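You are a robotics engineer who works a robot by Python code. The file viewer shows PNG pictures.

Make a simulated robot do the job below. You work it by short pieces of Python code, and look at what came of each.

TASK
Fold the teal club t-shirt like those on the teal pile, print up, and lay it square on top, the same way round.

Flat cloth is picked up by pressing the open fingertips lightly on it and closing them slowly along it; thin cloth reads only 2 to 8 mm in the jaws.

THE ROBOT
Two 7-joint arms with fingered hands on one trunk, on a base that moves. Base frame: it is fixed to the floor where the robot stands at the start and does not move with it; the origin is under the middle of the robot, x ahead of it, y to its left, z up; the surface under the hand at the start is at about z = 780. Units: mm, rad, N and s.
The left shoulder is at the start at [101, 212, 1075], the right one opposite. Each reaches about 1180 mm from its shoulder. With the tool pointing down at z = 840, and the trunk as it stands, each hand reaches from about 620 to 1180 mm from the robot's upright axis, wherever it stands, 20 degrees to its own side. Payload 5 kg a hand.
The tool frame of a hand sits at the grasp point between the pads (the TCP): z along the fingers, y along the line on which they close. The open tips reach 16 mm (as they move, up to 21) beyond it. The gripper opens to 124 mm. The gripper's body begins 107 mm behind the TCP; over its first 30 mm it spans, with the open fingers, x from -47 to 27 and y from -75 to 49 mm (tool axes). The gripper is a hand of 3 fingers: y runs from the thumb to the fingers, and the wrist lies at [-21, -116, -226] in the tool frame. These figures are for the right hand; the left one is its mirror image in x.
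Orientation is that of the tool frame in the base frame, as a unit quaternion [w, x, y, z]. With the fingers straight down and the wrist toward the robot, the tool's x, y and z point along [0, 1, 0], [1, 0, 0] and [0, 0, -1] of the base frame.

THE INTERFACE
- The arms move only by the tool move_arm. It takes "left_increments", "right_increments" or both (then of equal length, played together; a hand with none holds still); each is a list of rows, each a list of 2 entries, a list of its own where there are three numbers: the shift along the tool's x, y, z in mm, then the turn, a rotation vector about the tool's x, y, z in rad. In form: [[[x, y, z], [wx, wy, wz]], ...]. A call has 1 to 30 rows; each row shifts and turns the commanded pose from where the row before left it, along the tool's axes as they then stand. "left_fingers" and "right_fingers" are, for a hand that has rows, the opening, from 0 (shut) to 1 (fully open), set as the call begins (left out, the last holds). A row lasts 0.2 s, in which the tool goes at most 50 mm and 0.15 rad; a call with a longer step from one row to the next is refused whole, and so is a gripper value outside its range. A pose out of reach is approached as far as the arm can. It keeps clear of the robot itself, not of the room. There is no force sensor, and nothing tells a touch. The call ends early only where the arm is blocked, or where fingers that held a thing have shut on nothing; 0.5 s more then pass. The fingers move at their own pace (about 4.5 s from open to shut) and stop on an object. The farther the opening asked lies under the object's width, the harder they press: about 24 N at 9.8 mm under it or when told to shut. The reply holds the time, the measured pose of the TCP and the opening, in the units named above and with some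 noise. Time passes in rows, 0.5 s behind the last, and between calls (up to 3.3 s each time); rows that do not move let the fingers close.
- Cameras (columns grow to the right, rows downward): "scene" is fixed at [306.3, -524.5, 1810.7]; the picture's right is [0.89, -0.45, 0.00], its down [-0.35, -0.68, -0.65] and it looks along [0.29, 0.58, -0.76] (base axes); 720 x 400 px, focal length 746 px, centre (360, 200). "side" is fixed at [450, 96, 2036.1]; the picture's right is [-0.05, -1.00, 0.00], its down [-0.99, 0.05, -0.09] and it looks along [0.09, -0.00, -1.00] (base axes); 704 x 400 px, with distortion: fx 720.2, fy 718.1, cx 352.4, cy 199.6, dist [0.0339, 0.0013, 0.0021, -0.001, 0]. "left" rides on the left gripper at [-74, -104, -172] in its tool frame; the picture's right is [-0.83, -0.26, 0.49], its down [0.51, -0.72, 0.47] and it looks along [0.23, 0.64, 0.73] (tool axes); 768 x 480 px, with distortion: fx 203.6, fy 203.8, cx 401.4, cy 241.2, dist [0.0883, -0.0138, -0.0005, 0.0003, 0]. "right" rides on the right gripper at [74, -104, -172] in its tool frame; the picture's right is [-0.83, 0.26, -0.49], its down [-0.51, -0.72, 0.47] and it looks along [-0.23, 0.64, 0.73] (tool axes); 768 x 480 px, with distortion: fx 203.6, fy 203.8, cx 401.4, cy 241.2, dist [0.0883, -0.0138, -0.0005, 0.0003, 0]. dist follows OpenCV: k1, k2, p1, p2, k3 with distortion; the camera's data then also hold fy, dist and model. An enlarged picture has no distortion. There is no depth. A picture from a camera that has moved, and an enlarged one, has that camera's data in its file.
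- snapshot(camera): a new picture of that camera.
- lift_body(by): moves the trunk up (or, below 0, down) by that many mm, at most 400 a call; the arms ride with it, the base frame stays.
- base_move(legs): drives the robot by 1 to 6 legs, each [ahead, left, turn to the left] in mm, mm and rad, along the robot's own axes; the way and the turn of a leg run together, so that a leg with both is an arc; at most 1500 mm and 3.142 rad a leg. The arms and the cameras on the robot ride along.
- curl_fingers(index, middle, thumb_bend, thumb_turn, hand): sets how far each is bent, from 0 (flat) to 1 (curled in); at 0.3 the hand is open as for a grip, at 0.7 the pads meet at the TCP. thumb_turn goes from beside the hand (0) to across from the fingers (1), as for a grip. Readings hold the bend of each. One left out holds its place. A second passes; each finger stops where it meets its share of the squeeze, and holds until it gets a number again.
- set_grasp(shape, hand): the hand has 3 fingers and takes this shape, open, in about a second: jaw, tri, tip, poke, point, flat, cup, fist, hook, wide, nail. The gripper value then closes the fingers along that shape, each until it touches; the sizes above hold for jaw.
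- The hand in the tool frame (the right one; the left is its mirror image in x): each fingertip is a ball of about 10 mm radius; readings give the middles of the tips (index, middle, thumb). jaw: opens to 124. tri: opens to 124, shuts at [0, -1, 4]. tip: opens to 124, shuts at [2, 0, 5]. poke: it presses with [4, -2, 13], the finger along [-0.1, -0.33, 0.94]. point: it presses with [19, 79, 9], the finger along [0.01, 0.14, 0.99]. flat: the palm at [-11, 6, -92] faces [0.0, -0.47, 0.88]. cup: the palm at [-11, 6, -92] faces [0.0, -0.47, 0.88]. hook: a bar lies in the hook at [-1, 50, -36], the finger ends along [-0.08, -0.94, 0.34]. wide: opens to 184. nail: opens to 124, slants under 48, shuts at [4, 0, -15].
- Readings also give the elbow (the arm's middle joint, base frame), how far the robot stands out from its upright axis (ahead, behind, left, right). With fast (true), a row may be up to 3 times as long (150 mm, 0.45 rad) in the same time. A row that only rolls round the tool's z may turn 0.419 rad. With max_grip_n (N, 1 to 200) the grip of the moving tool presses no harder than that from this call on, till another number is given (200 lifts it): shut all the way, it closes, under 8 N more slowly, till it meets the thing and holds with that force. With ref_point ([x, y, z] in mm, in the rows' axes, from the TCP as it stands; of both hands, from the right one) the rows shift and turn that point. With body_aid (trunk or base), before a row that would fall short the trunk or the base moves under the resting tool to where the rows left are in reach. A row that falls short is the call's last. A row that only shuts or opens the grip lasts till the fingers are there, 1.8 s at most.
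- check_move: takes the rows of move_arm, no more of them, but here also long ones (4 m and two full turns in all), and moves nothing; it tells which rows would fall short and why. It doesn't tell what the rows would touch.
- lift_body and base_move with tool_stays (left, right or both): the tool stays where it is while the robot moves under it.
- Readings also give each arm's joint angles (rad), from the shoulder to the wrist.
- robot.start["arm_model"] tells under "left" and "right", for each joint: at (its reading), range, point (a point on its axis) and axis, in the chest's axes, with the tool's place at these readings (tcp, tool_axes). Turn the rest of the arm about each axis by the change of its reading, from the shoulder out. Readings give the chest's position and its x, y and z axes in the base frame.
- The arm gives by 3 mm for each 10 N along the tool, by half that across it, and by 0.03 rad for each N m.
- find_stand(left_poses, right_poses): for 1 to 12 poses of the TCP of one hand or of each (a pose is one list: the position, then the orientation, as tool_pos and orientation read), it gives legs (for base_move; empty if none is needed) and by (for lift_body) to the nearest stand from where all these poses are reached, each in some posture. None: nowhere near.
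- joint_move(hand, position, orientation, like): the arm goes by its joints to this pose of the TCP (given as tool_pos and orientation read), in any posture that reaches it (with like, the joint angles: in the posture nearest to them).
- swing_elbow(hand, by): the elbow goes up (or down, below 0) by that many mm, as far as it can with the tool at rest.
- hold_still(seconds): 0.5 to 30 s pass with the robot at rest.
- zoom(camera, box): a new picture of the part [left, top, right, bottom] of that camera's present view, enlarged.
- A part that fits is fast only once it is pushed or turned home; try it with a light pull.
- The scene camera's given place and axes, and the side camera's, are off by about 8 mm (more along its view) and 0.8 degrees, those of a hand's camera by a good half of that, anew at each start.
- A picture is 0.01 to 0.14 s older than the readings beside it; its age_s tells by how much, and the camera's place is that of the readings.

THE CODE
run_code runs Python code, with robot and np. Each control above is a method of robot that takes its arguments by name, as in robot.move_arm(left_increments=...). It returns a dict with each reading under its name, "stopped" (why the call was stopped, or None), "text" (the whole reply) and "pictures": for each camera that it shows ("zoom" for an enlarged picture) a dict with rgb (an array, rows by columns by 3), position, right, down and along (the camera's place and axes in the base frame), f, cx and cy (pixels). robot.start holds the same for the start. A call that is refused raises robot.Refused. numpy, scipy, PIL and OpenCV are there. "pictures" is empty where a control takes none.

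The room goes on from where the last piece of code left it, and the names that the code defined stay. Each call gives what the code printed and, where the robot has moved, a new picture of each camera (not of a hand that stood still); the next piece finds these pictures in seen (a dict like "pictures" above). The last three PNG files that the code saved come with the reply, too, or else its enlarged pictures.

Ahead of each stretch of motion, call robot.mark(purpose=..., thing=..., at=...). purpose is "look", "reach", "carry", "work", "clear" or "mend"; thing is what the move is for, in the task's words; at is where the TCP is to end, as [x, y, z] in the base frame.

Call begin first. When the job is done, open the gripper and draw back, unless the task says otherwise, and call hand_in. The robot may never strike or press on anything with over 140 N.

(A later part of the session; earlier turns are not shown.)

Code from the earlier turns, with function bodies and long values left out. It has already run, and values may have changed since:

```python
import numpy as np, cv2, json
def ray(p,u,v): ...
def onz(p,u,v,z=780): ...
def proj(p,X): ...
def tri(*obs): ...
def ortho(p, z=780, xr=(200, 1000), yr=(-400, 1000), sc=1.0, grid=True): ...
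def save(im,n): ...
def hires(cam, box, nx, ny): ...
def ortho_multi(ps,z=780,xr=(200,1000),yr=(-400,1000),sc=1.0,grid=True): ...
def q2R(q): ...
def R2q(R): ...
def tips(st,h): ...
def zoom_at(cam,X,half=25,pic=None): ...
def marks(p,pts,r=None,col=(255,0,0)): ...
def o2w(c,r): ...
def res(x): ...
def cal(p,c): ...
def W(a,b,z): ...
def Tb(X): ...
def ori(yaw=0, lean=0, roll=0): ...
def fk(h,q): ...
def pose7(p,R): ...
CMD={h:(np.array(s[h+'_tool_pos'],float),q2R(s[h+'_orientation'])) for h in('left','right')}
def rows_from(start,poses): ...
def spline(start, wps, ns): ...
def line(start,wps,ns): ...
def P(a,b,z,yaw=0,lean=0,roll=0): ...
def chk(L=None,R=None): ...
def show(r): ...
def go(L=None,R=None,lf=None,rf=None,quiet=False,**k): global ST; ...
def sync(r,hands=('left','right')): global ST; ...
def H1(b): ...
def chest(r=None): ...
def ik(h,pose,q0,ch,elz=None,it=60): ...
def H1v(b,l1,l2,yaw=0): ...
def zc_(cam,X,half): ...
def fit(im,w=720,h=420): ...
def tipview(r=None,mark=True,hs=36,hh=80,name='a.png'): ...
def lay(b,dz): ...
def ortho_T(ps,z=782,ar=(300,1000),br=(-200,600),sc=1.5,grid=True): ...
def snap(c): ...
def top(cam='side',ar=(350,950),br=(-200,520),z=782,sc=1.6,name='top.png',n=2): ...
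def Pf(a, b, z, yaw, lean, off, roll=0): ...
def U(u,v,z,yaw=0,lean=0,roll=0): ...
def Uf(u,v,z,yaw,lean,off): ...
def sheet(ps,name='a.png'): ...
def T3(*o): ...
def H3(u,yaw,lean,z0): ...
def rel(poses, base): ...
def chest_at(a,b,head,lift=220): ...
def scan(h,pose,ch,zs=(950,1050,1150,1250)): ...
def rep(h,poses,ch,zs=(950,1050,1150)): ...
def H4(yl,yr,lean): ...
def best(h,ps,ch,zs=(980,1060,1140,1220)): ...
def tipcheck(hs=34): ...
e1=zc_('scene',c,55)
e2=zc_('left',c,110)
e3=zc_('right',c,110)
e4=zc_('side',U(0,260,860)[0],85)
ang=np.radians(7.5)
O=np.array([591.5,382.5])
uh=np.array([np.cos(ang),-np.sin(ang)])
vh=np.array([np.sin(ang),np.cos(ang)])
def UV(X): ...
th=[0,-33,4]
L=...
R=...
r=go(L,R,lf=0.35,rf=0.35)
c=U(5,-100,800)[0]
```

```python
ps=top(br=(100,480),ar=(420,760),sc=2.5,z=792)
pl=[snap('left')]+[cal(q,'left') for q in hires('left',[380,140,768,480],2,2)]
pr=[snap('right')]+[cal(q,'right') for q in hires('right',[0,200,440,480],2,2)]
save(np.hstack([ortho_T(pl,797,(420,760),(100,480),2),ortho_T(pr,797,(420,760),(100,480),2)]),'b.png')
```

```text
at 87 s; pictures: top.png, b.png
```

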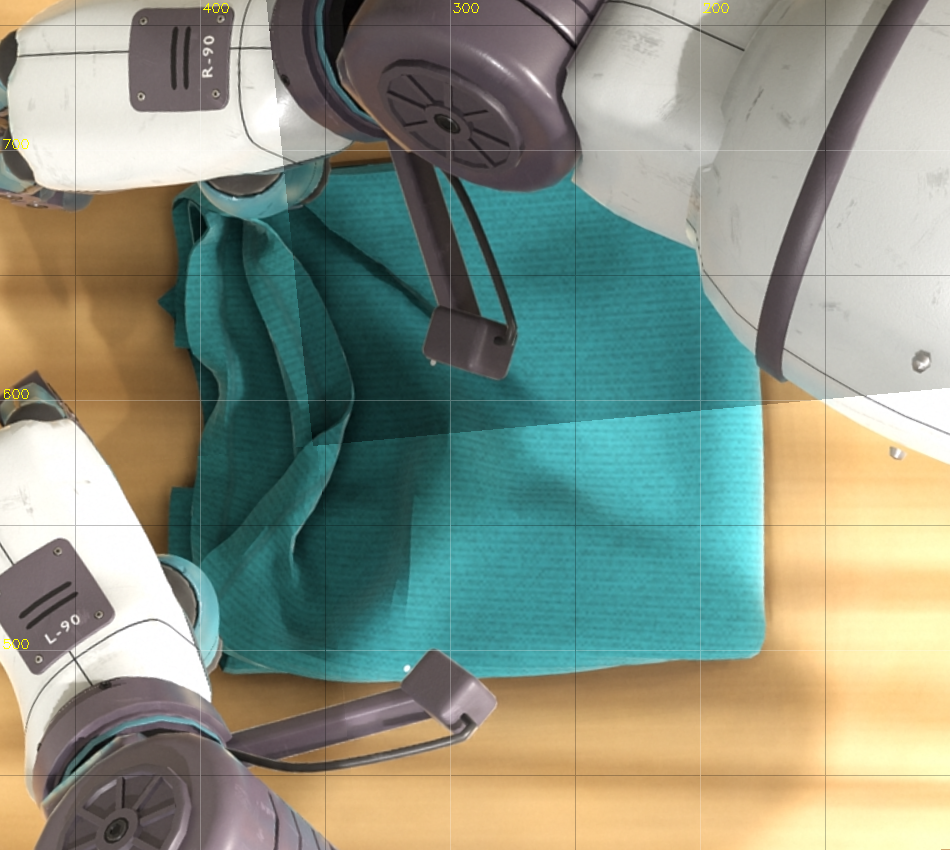

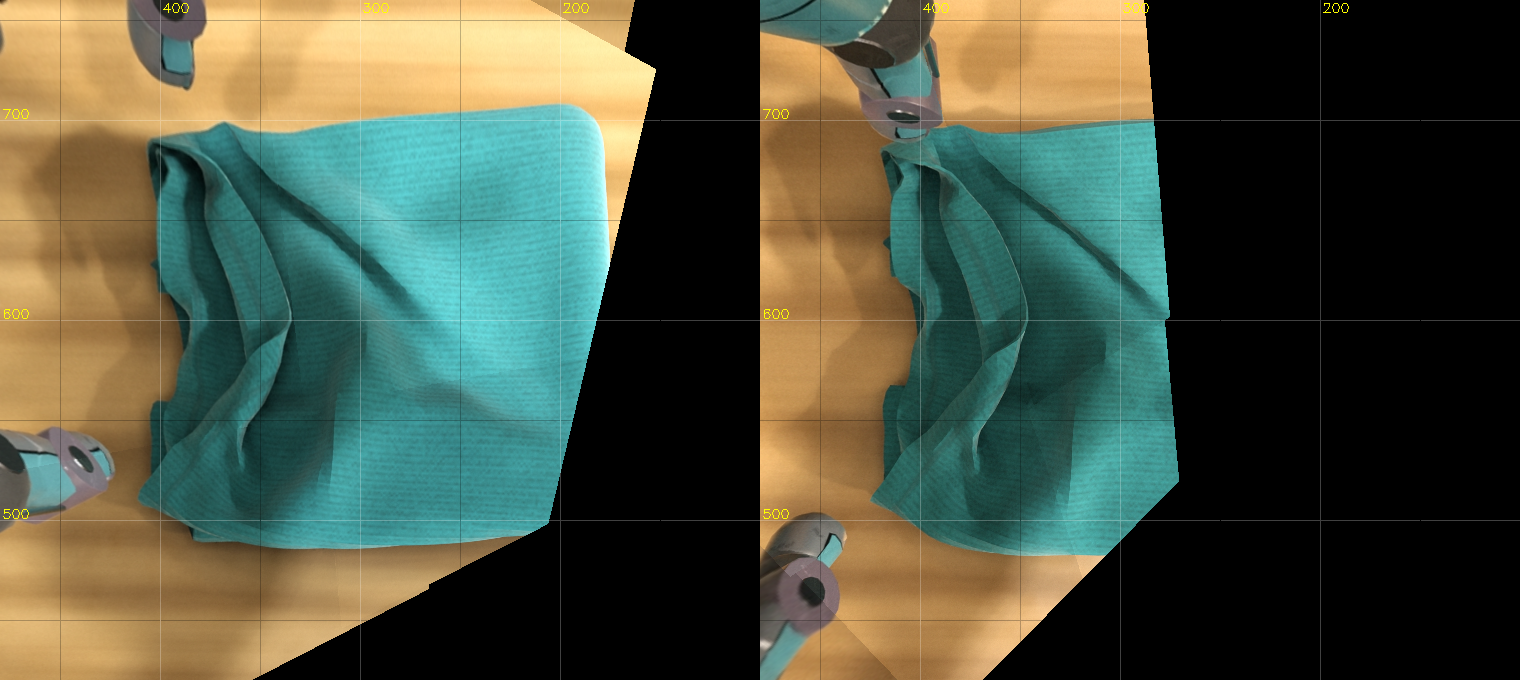

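```python
c=W(560,330,800)
e1=zc_('scene',c,40); e2=zc_('side',c,45)
c=W(520,190,795)
e3=zc_('scene',c,34); e4=zc_('side',c,34)
sheet([e1,e2,e3,e4])
```

```text
at 87 s; pictures: a.png
```

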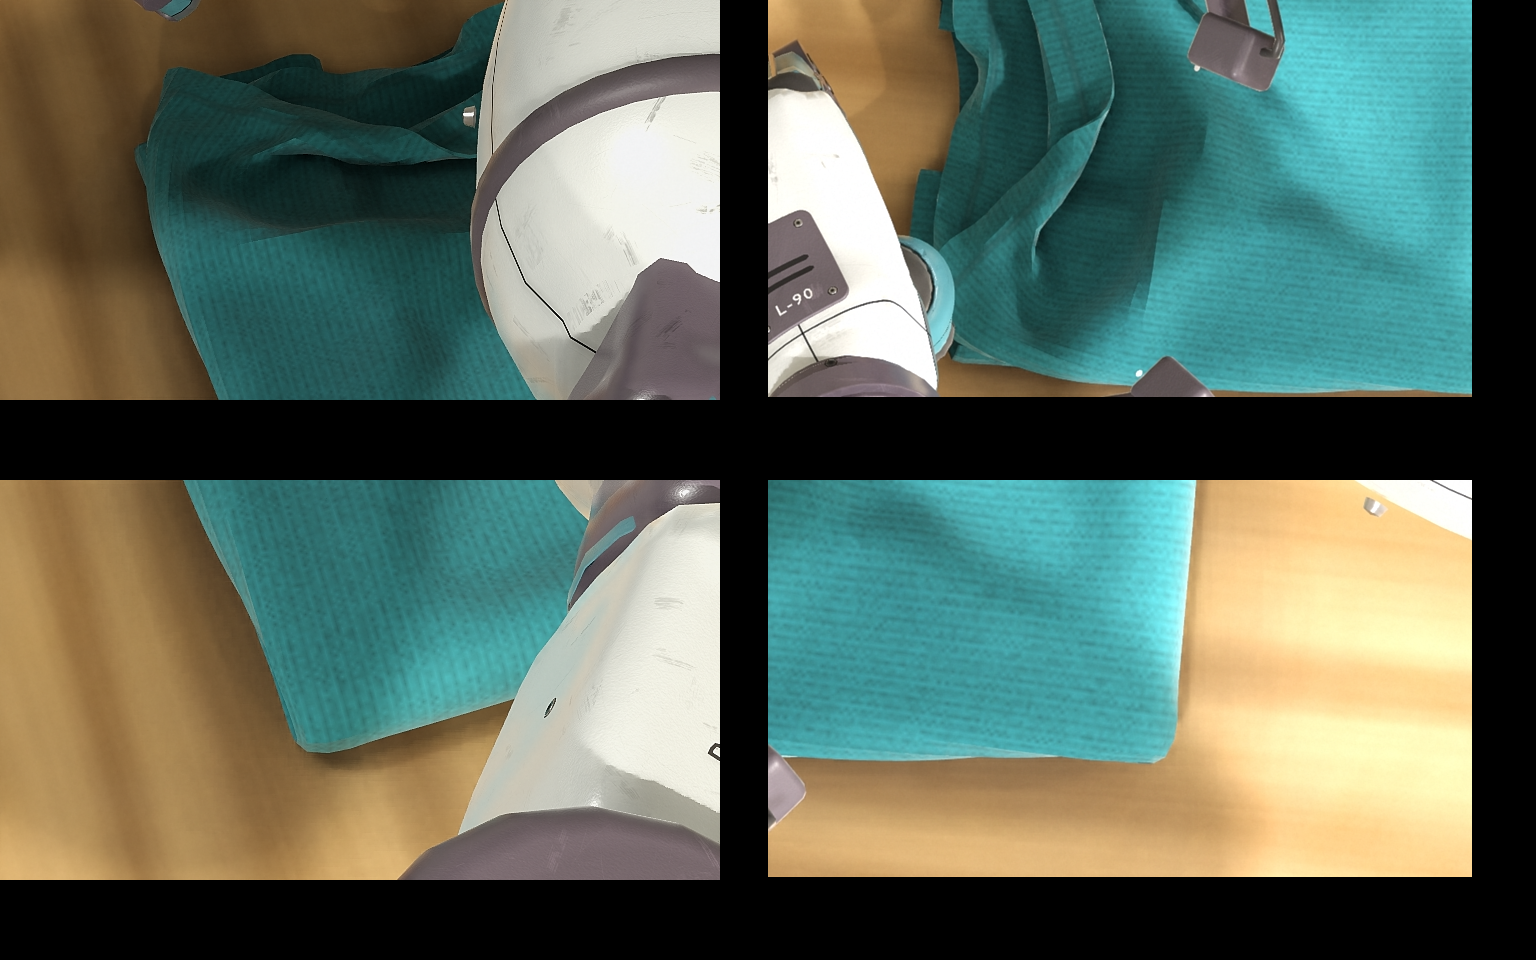

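```python
T3((e1,412,128),(e2,1054-768,146))
T3((e1,308,154),(e2,1040-768,232))
T3((e1,470,159),(e2,1113-768,100))
T3((e1,320,58),(e2,918-768,170))
T3((e1,137,150),(e2,952-768,361))
T3((e3,305,750-480),(e4,1165-768,760-480))
```

```text
[582.23 358.63 797.98] [array([-10.2,   2.5]), array([ 2. , -9.3])]
[546.47 361.16 795.47] [array([-5.5,  1.4]), array([ 1., -5.])]
[599.75 337.63 798.67] [array([-2.9,  0.9]), array([ 0.6, -2.7])]
[566.6  414.3  782.46] [array([-1.8,  0.6]), array([ 0.4, -1.8])]
[492.44 392.35 784.05] [array([-2.7,  0.7]), array([ 0.5, -2.6])]
[498.52 176.55 791.21] [array([-0.8,  0.4]), array([ 0.1, -0.9])]
at 87 s; pictures: none, as the robot has not moved
```

```python
robot.mark(purpose='reach',thing='teal club t-shirt',at=[float(v) for v in W(673,191,801)])
R=spline(CMD['right'],[P(675,260,872,95,14),P(673,190,840,96,15),P(673,190,815,96,15),P(673,190,800.5,96,15)],[5,4,3,4])
thl=[0,-33,4.5]
L=spline(CMD['left'],[Pf(560,350,858,45,12,thl),Pf(592,326,835,50,14,thl),Pf(593,326,815,50,14,thl),Pf(593,326,803,50,14,thl)],[5,4,3,4])
chk(L,R)
r=go(L,R,rf=0.22); seen=r['pictures']
sheet([zc_('left',W(660,200,795),70),zc_('right',W(670,190,795),70),zc_('left',W(590,350,795),90),zc_('side',W(600,280,795),80)])
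```

```text
every row is in reach
left fingertips at the last pose, as now bent (base frame): [[687.0, 275.0, 818.0], [670.0, 292.0, 817.0], [634.0, 238.0, 803.0]]
right fingertips at the last pose, as now bent (base frame): [[686.0, 125.0, 804.0], [710.0, 123.0, 804.0], [692.0, 62.0, 789.0]]
left tcp [613.9 350.3 815. ] err [ 1.   0.6 -0.3] [ 0.   -0.01 -0.  ] w 43.2 elb [ 142.  486. 1118.] 
   tips [[-7.7, 31.5, 5.4], [15.9, 31.9, 5.1], [0.2, -33.1, 4.6]] bend [0.56, 0.56, 0.57, 1.0] q [1.504, 0.62, -1.578, 1.653, 0.279, -1.422, 1.752]
right tcp [673.1 189.8 808.1] err [ 0.1 -0.2  7.6] [0. 0. 0.] w 27.8 elb [ 460. -335. 1055.] 
   tips [[8.6, 22.8, 3.6], [-15.1, 23.9, 5.4], [-0.1, -23.6, 4.0]] bend [0.62, 0.61, 0.61, 1.0] q [1.326, 0.518, -1.148, 1.255, 1.744, -0.82, -0.958]
t 90.9 stopped None base [-95.9, -88.3, 0.24] chest [-60.3, -79.3, 1302.7] [0.9026, 0.2207, -0.3695] out [870.0, 260.0, 540.0, 510.0]
at 91 s; pictures: scene, right, left, side, a.png
```

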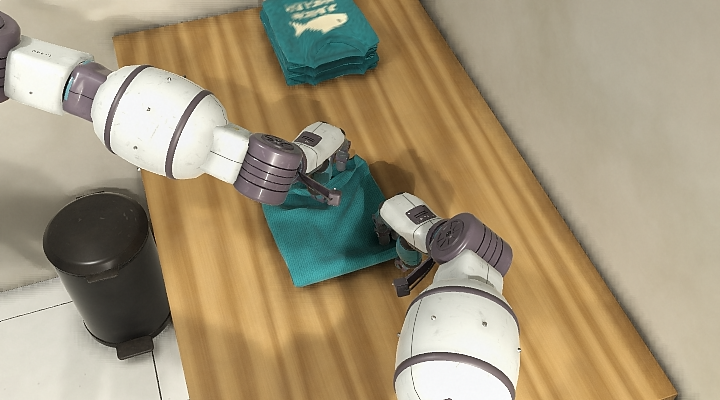

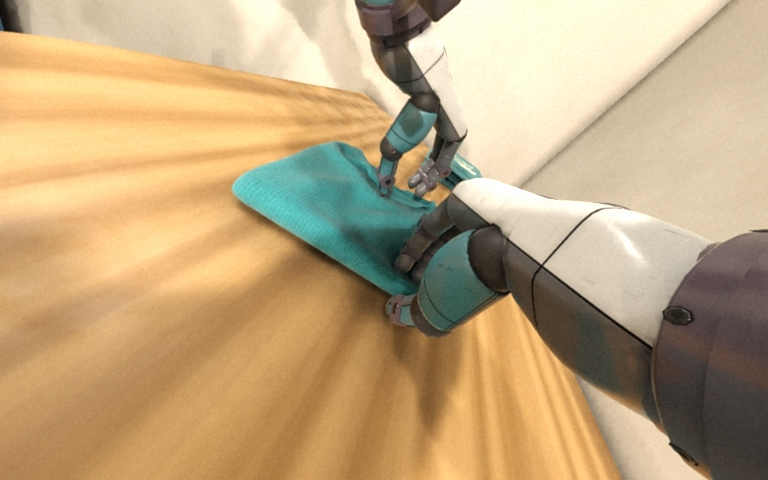

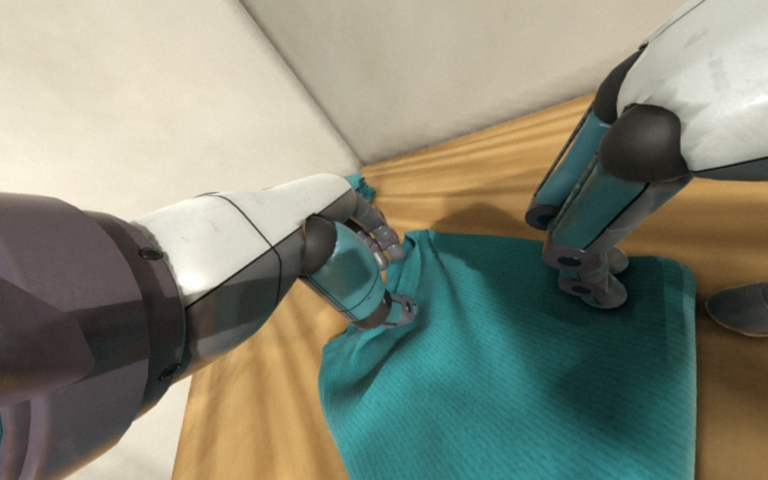

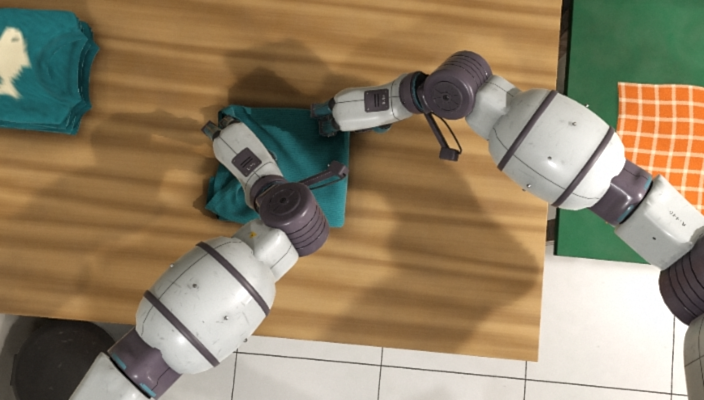

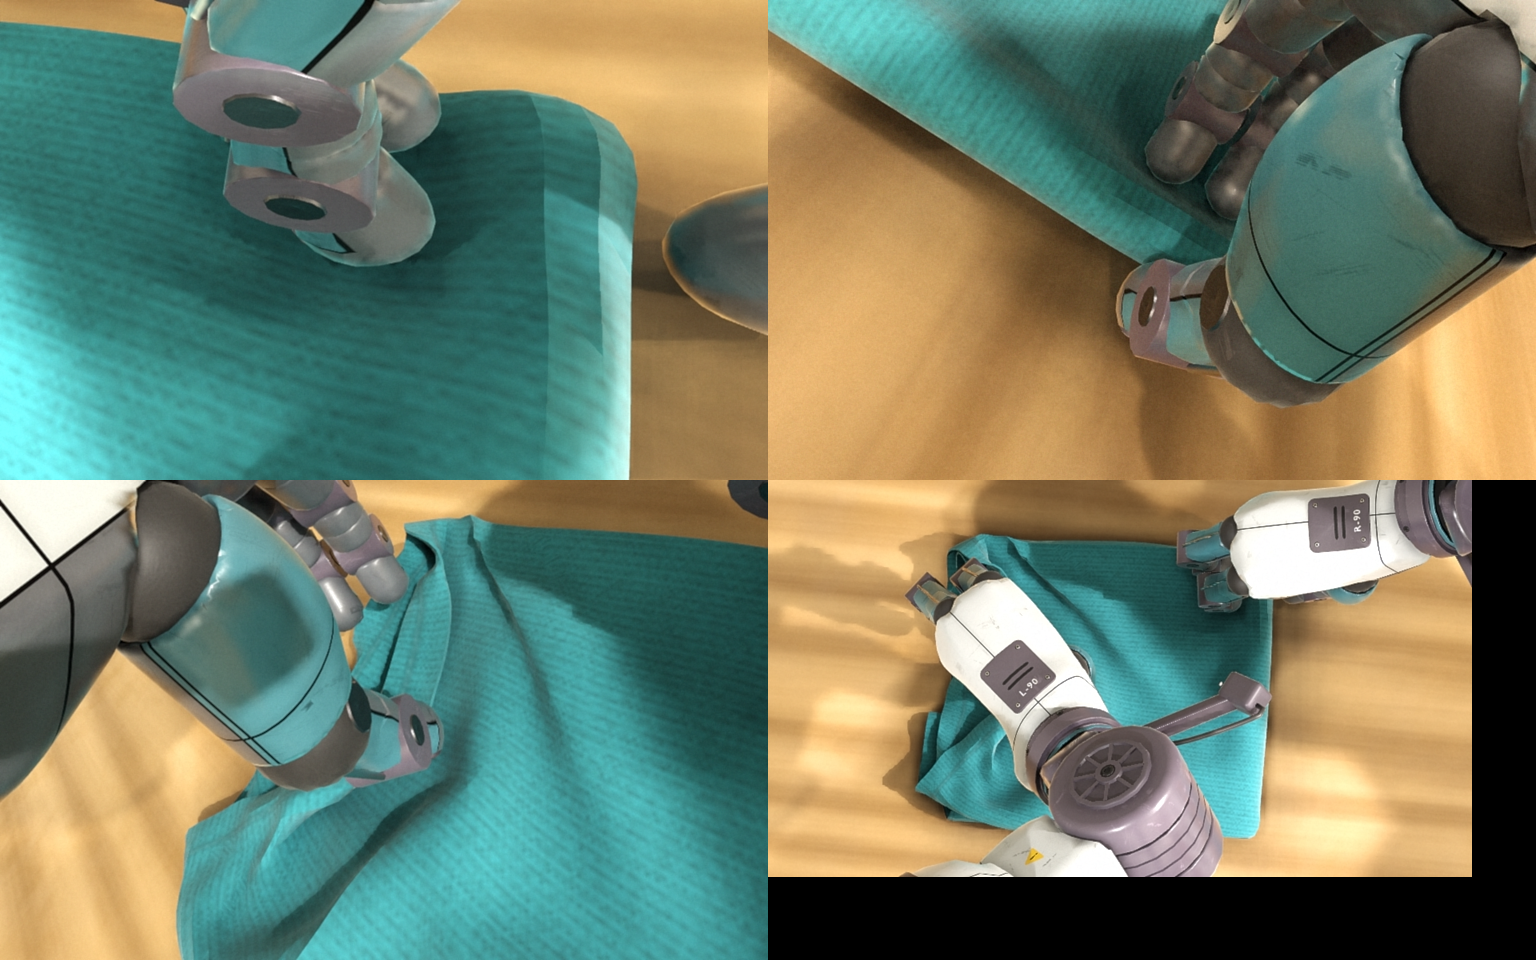

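```python
robot.mark(purpose='mend',thing='teal club t-shirt hem',at=[float(v) for v in W(600,425,860)])
L=spline(CMD['left'],[Pf(593,360,802,50,14,thl),Pf(593,392,802,50,14,thl),Pf(593,406,812,50,14,thl),Pf(580,400,850,52,14,thl)],[4,4,2,3])
R=[P(673,190,803.5,96,15)]*len(L)
r=go(L,R); seen=r['pictures']
sheet([zc_('left',W(590,350,795),110),zc_('side',W(600,300,795),80),zc_('scene',W(590,300,795),70),zc_('right',W(590,330,795),80)])
```

```text
left tcp [599.5 425.7 862.5] err [0.5 1.3 0.2] [ 0. -0. -0.] w 43.2 elb [ 105.  521. 1149.] 
   tips [[-7.7, 31.5, 5.4], [15.9, 31.9, 5.1], [0.2, -33.1, 4.6]] bend [0.56, 0.56, 0.57, 1.0] q [1.557, 0.738, -1.538, 1.691, 0.344, -1.398, 1.681]
right tcp [672.5 190.9 808.4] err [-0.5  0.9  4.9] [0. 0. 0.] w 28.8 elb [ 461. -336. 1053.] 
   tips [[9.0, 22.7, 4.7], [-14.9, 23.2, 4.2], [-0.8, -24.8, 2.7]] bend [0.61, 0.61, 0.6, 1.0] q [1.328, 0.52, -1.147, 1.26, 1.744, -0.82, -0.955]
t 94.0 stopped None base [-95.9, -88.4, 0.24] chest [-59.4, -79.0, 1301.5] [0.9015, 0.2203, -0.3725] out [890.0, 260.0, 590.0, 520.0]
at 94 s; pictures: scene, left, side, a.png
```

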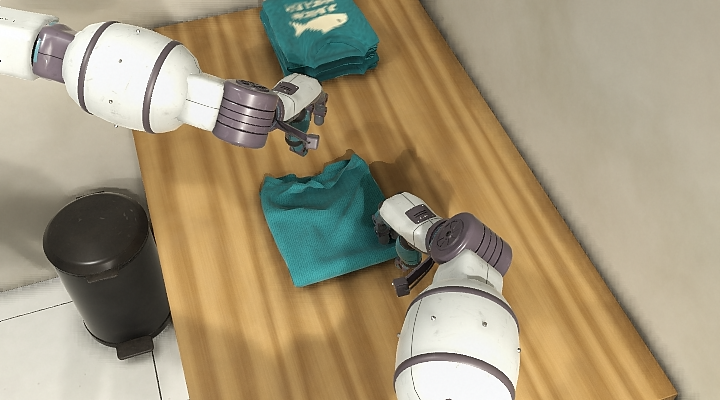

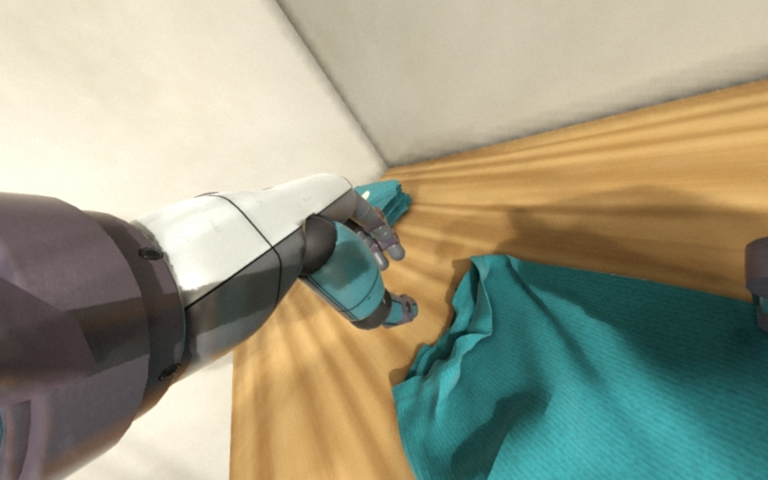

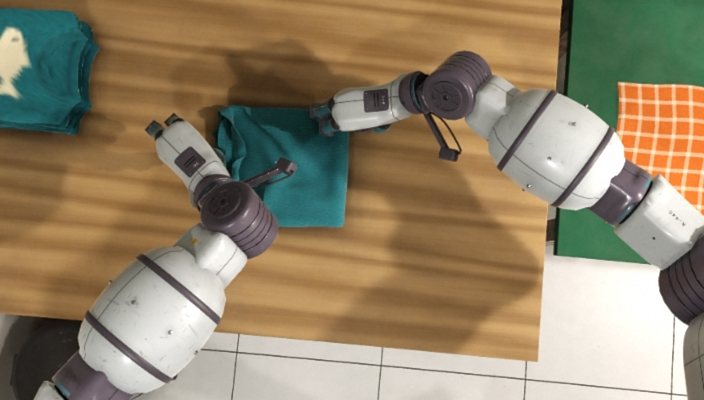

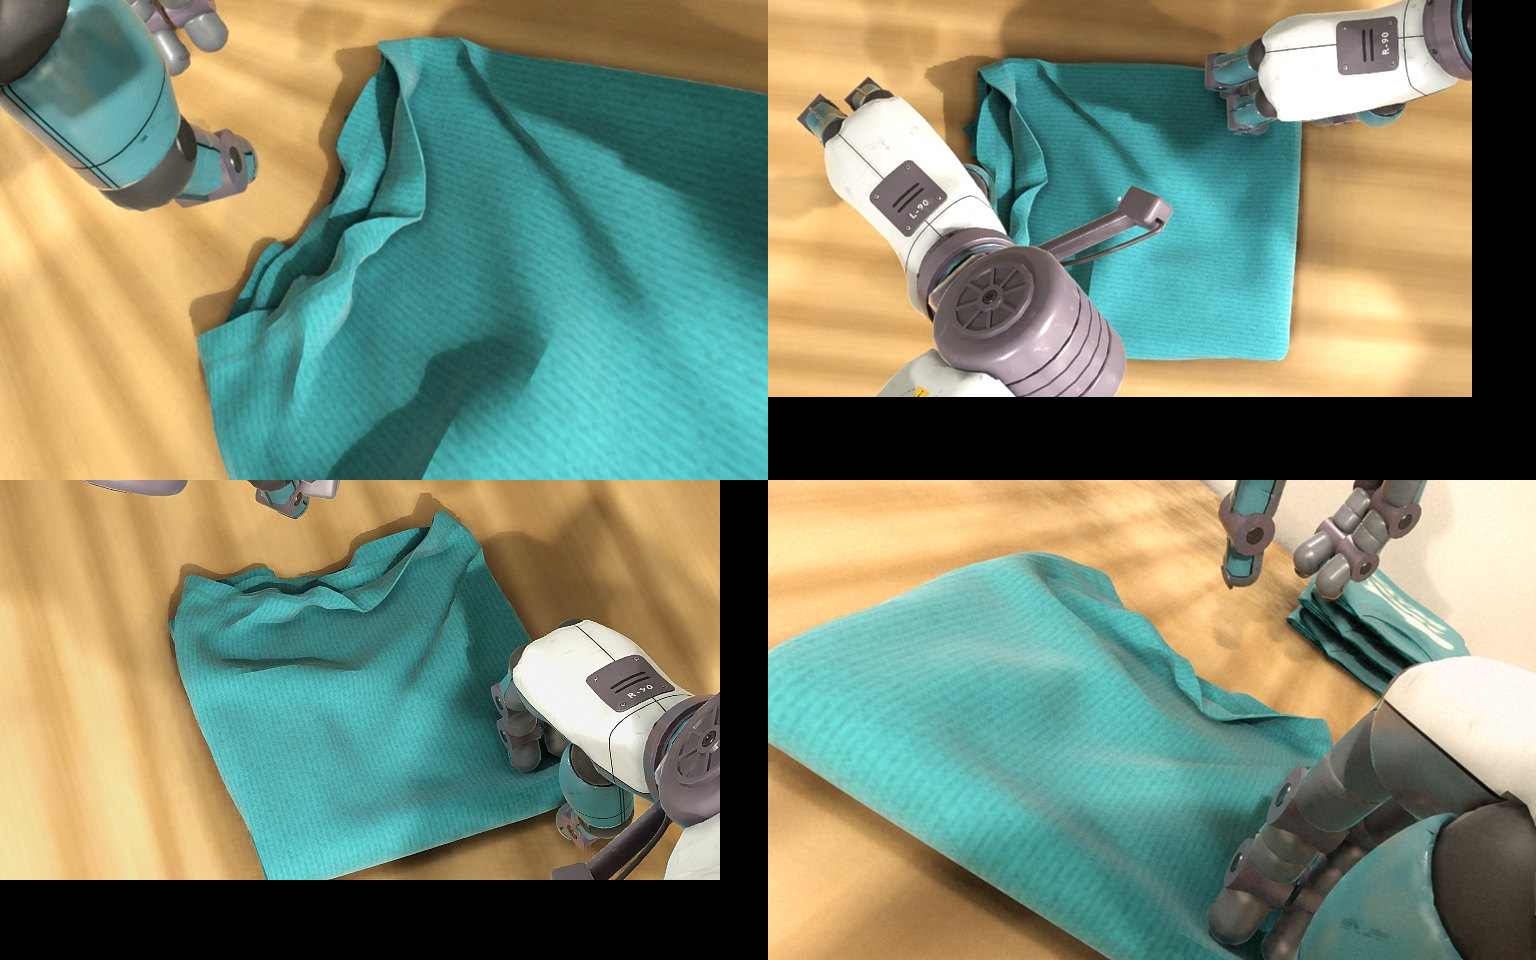

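```python
fo=[0,23.5,4.5]
L=spline(CMD['left'],[P(545,270,868,66,18),Pf(528,209,850,72,23,fo),Pf(528,209,820,72,23,fo),Pf(528,209,802,72,23,fo)],[6,5,3,4])
R=[CMD['right']]*11+line(CMD['right'],[Pf(670,213,806,96,23,fo)],[7])
print(Tb(L[-1][0]),Tb(R[-1][0]))
chk(L,R)
Lu=[P(522,215,850,72,18),P(524,300,950,68,15),P(530,400,1050,62,15)]
Ru=[P(674,215,855,96,18),P(676,300,955,96,15),P(682,400,1055,96,15)]
chk(L+Lu,R+Ru)
ch=chest(); rep('left',[L[-1]]+Lu,ch,(1050,1150,1250))
```

```text
[520.77 186.75 796.96] [672.44 189.74 800.96]
every row is in reach
left fingertips at the last pose, as now bent (base frame): [[564.0, 135.0, 805.0], [542.0, 145.0, 804.0], [530.0, 85.0, 780.0]]
right fingertips at the last pose, as now bent (base frame): [[685.0, 116.0, 806.0], [709.0, 114.0, 807.0], [692.0, 70.0, 789.0]]
every row is in reach
left fingertips at the last pose, as now bent (base frame): [[608.0, 342.0, 1053.0], [588.0, 356.0, 1053.0], [564.0, 296.0, 1037.0]]
right fingertips at the last pose, as now bent (base frame): [[724.0, 323.0, 1056.0], [748.0, 322.0, 1057.0], [731.0, 276.0, 1046.0]]
  l [521. 187. 797.] el[ 271.  371. 1150.] m0.00j6 j6 -2.0 | el[ 322.  321. 1250.] m0.20j6 j6 -1.8
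  l [522. 215. 850.] el[ 278.  396. 1250.] m0.15j6 j6 -1.9
  l [524. 300. 950.] el[ 156.  490. 1150.] m0.00j6 j6 -2.0 | el[ 184.  494. 1250.] m0.13j6 j6 -1.9
  l [ 530.  400. 1050.] el[  94.  476. 1050.] m0.03j6 j6 -2.0 | el[  90.  528. 1150.] m0.10j6 j6 -1.9 | el[  95.  548. 1250.] m0.21j6 j6 -1.8
at 94 s; pictures: scene, side
```

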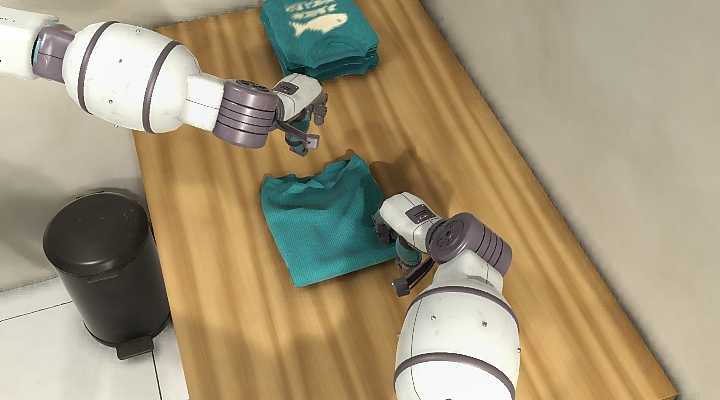

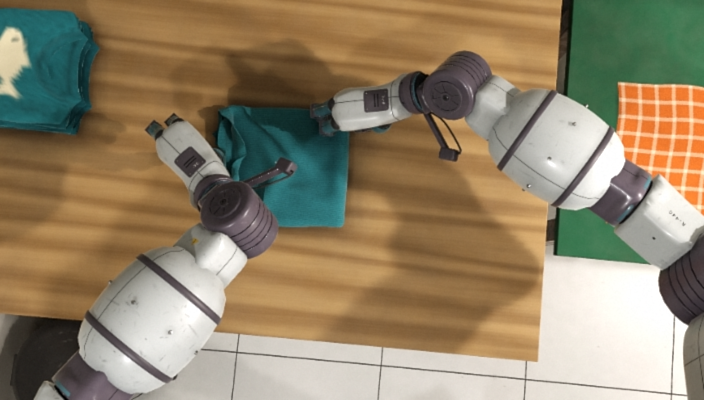

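```python
robot.mark(purpose='reach',thing='teal club t-shirt',at=[float(v) for v in W(521,187,798)])
L=spline(CMD['left'],[P(545,270,868,64,17),Pf(530,208,850,68,21,fo),Pf(530,208,820,68,21,fo),Pf(530,208,802,68,21,fo)],[6,5,3,4])
R=[CMD['right']]*11+line(CMD['right'],[Pf(670,213.5,805.5,96,22,fo)],[7])
r=go(L,R,lf=0.22); seen=r['pictures']
sheet([zc_('left',W(520,185,795),70),zc_('right',W(670,190,795),70),zc_('right',W(520,185,795),50),zc_('left',W(670,190,795),50)])
```

```text
left tcp [522.4 184.9 801.6] err [ 1.2 -1.3  3.8] [ 0.   -0.01 -0.  ] w 28.1 elb [ 256.  388. 1142.] 
   tips [[-8.1, 23.5, 5.1], [16.6, 23.1, 5.3], [0.7, -23.3, 3.4]] bend [0.61, 0.62, 0.61, 1.0] q [1.644, 0.312, -1.936, 1.77, 0.492, -1.963, 2.388]
right tcp [672.7 187.8 810.4] err [ 0.2 -2.4  9.5] [ 0.01 -0.    0.  ] w 28.8 elb [ 446. -345. 1033.] 
   tips [[9.0, 22.7, 4.7], [-15.0, 22.4, 4.9], [-1.3, -23.7, 2.5]] bend [0.61, 0.61, 0.6, 1.0] q [1.257, 0.524, -1.061, 1.251, 1.84, -0.799, -1.094]
t 98.1 stopped None base [-95.9, -88.4, 0.24] chest [-61.5, -80.1, 1302.6] [0.903, 0.2208, -0.3686] out [850.0, 260.0, 410.0, 520.0]
at 98 s; pictures: scene, right, left, side, a.png
```

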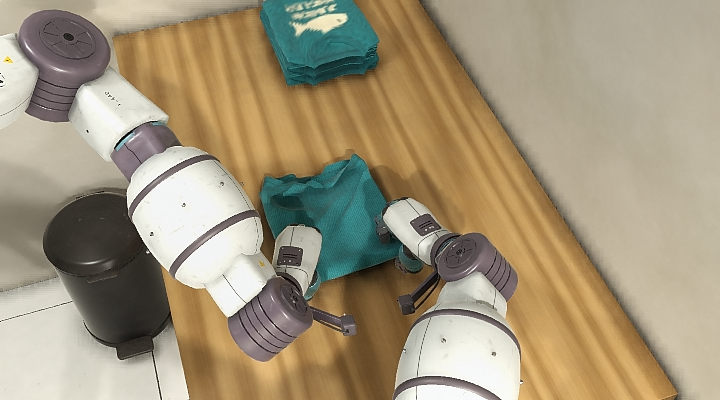

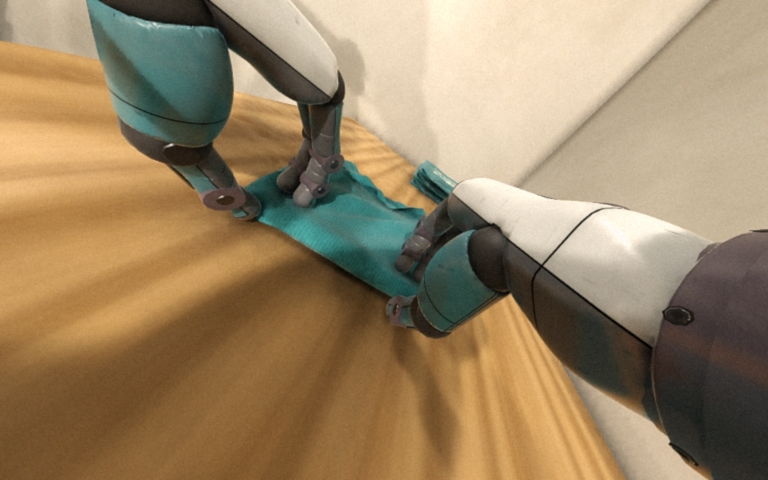

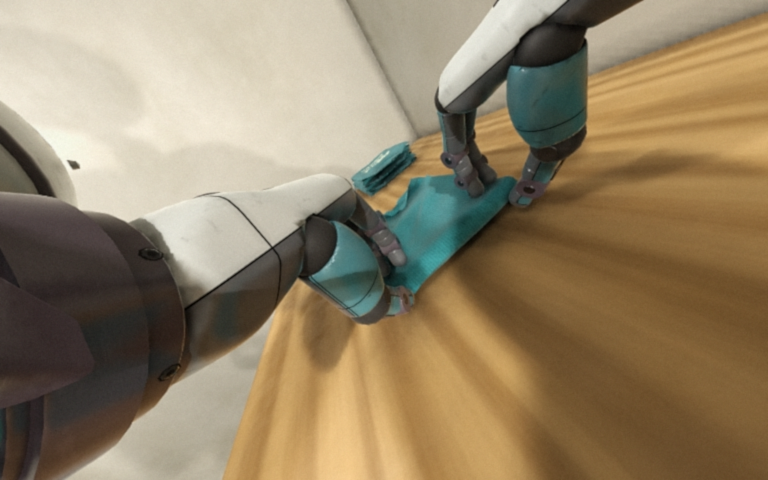

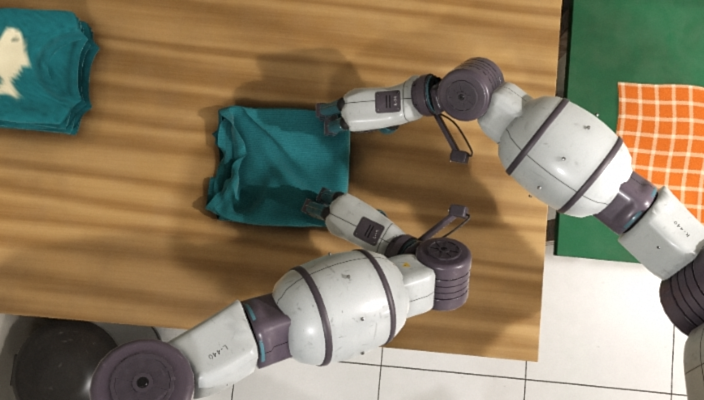

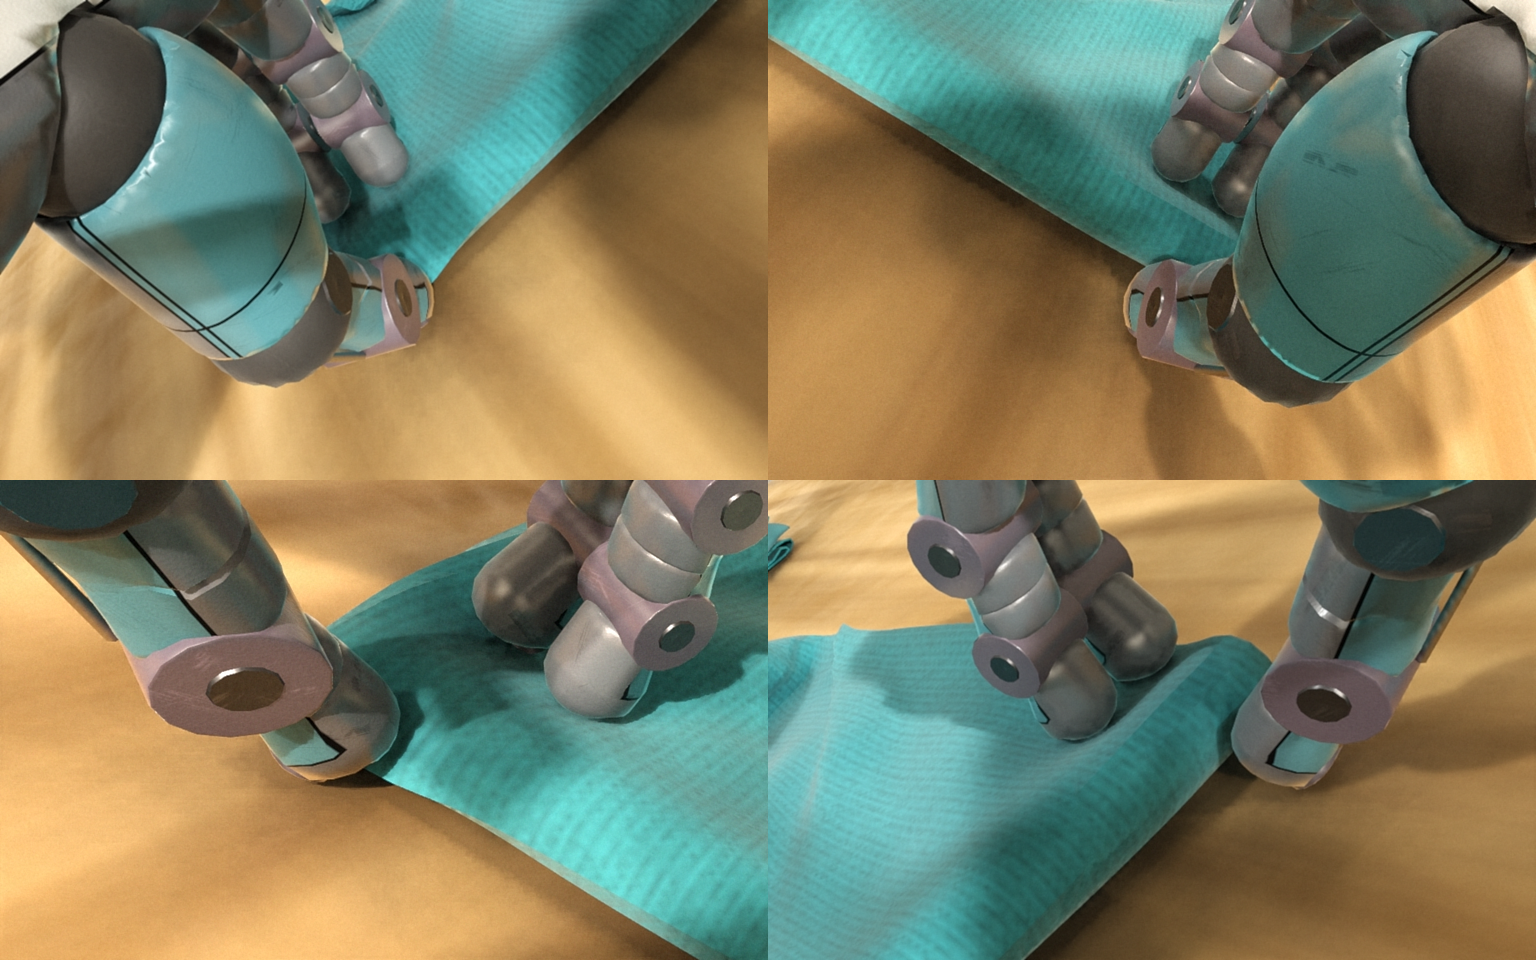

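```python
L=[P(521.2,186.2,798,68,21)]*9; R=[P(672.5,190,805.5,96,21)]*9
r=go(L,R,lf=0,rf=0); seen=r['pictures']
sheet([zc_('left',W(520,185,795),70),zc_('right',W(670,190,795),70),zc_('right',W(520,185,795),50),zc_('left',W(670,190,795),50)])
```

```text
left tcp [523.5 186.9 799.7] err [2.3 0.7 1.7] [-0.   -0.01 -0.  ] w 0.0 elb [ 257.  388. 1142.] 
   tips [[-5.4, 7.1, 6.3], [16.9, 2.9, 3.0], [0.3, -12.2, 3.9]] bend [0.69, 0.71, 0.7, 1.0] q [1.644, 0.311, -1.939, 1.766, 0.487, -1.965, 2.388]
right tcp [671.3 190.8 808.8] err [-1.2  0.8  3.3] [-0. -0.  0.] w 0.0 elb [ 446. -344. 1033.] 
   tips [[6.4, 2.9, 4.9], [-14.9, 6.0, 5.0], [-3.3, -14.3, 4.4]] bend [0.7, 0.71, 0.68, 1.0] q [1.258, 0.522, -1.066, 1.255, 1.831, -0.798, -1.08]
t 100.7 stopped None base [-95.9, -88.3, 0.24] chest [-59.6, -79.1, 1302.2] [0.9023, 0.2205, -0.3704] out [840.0, 260.0, 410.0, 520.0]
at 101 s; pictures: scene, right, left, side, a.png
```

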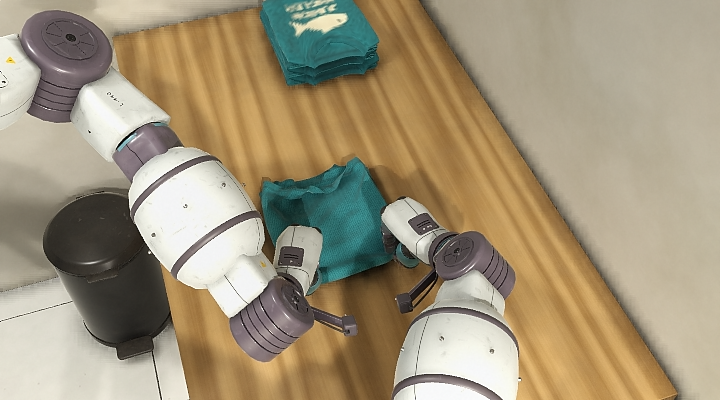

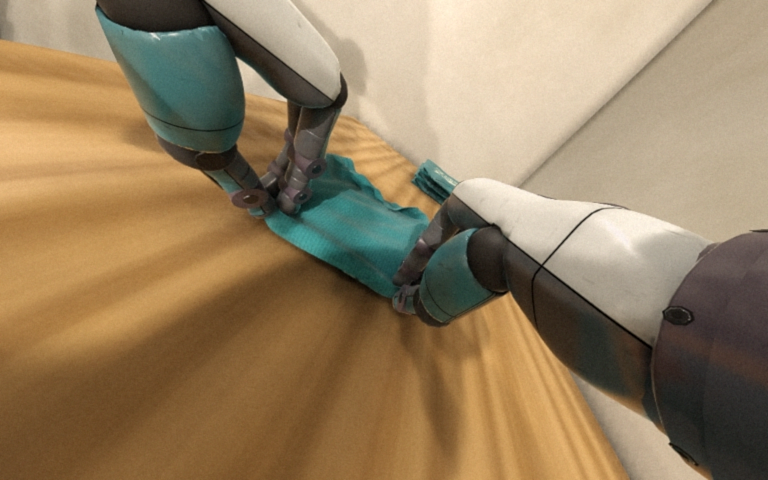

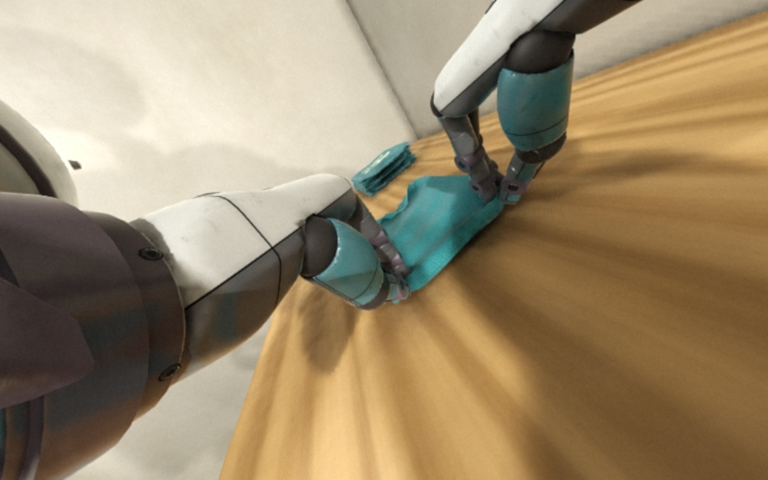

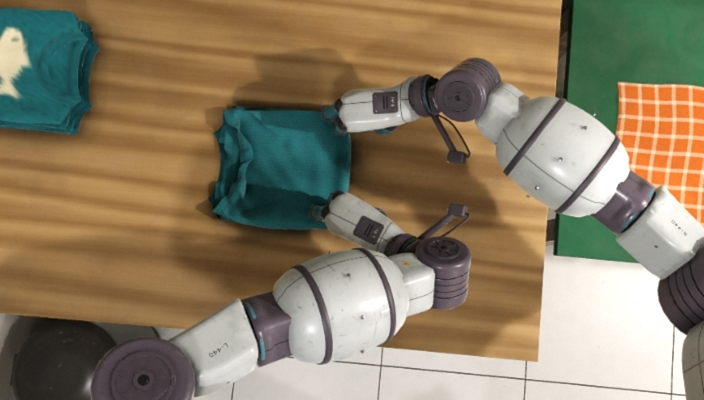

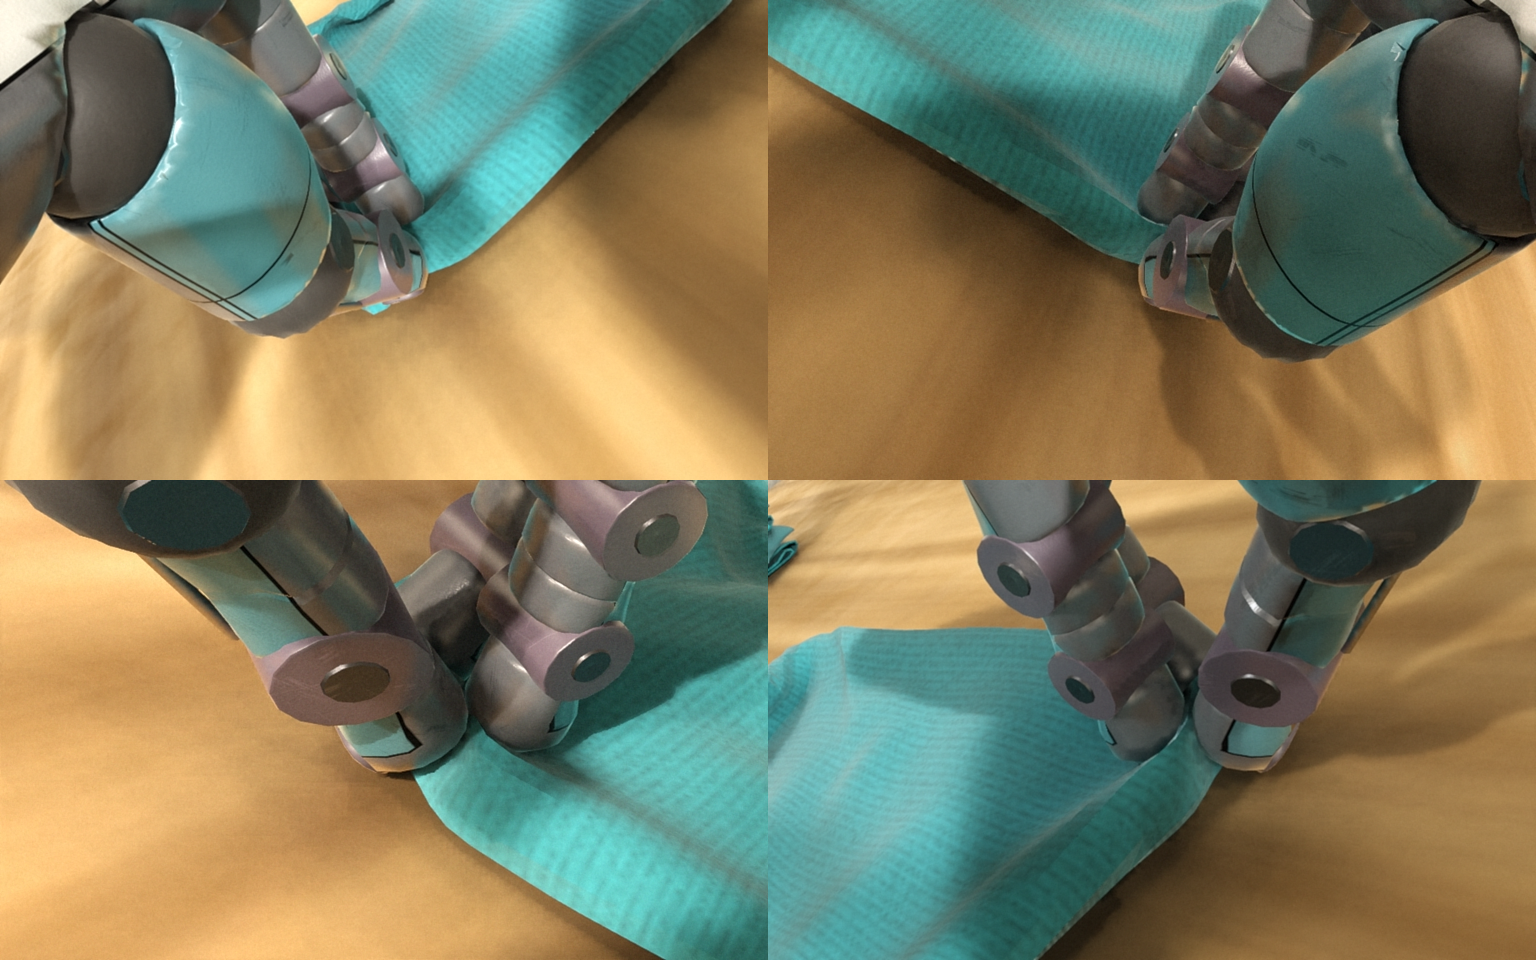

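```python
robot.mark(purpose='carry',thing='teal club t-shirt',at=[float(v) for v in W(523,215,860)])
L=spline(CMD['left'],[P(522,189,815,68,21),P(523,215,860,68,18)],[3,4]); R=spline(CMD['right'],[P(672.5,193,823,96,21),P(673,219,868,96,18)],[3,4])
r=go(L,R); seen=r['pictures']
sheet([zc_('left',W(560,215,840),100),zc_('right',W(640,215,840),100),zc_('right',W(523,212,855),50),zc_('left',W(673,215,858),50)])
```

```text
left tcp [523.7 215.6 859.3] err [ 0.7  0.6 -0.7] [-0. -0. -0.] w 0.0 elb [ 241.  427. 1184.] 
   tips [[-5.0, 6.7, 6.1], [17.1, 2.1, 4.0], [0.3, -12.2, 3.9]] bend [0.69, 0.71, 0.7, 1.0] q [1.73, 0.403, -1.885, 1.868, 0.562, -1.955, 2.328]
right tcp [672.4 219.4 868.2] err [-0.6  0.4  0.2] [-0.    0.    0.01] w 0.0 elb [ 471. -328. 1071.] 
   tips [[8.9, 2.5, 5.3], [-14.9, 5.0, 4.9], [-3.3, -14.3, 4.4]] bend [0.7, 0.71, 0.69, 1.0] q [1.374, 0.511, -1.127, 1.3, 1.754, -0.826, -0.894]
t 103.3 stopped None base [-95.9, -88.3, 0.24] chest [-58.4, -78.7, 1302.0] [0.9018, 0.2204, -0.3716] out [860.0, 260.0, 450.0, 510.0]
at 104 s; pictures: scene, right, left, side, a.png
```

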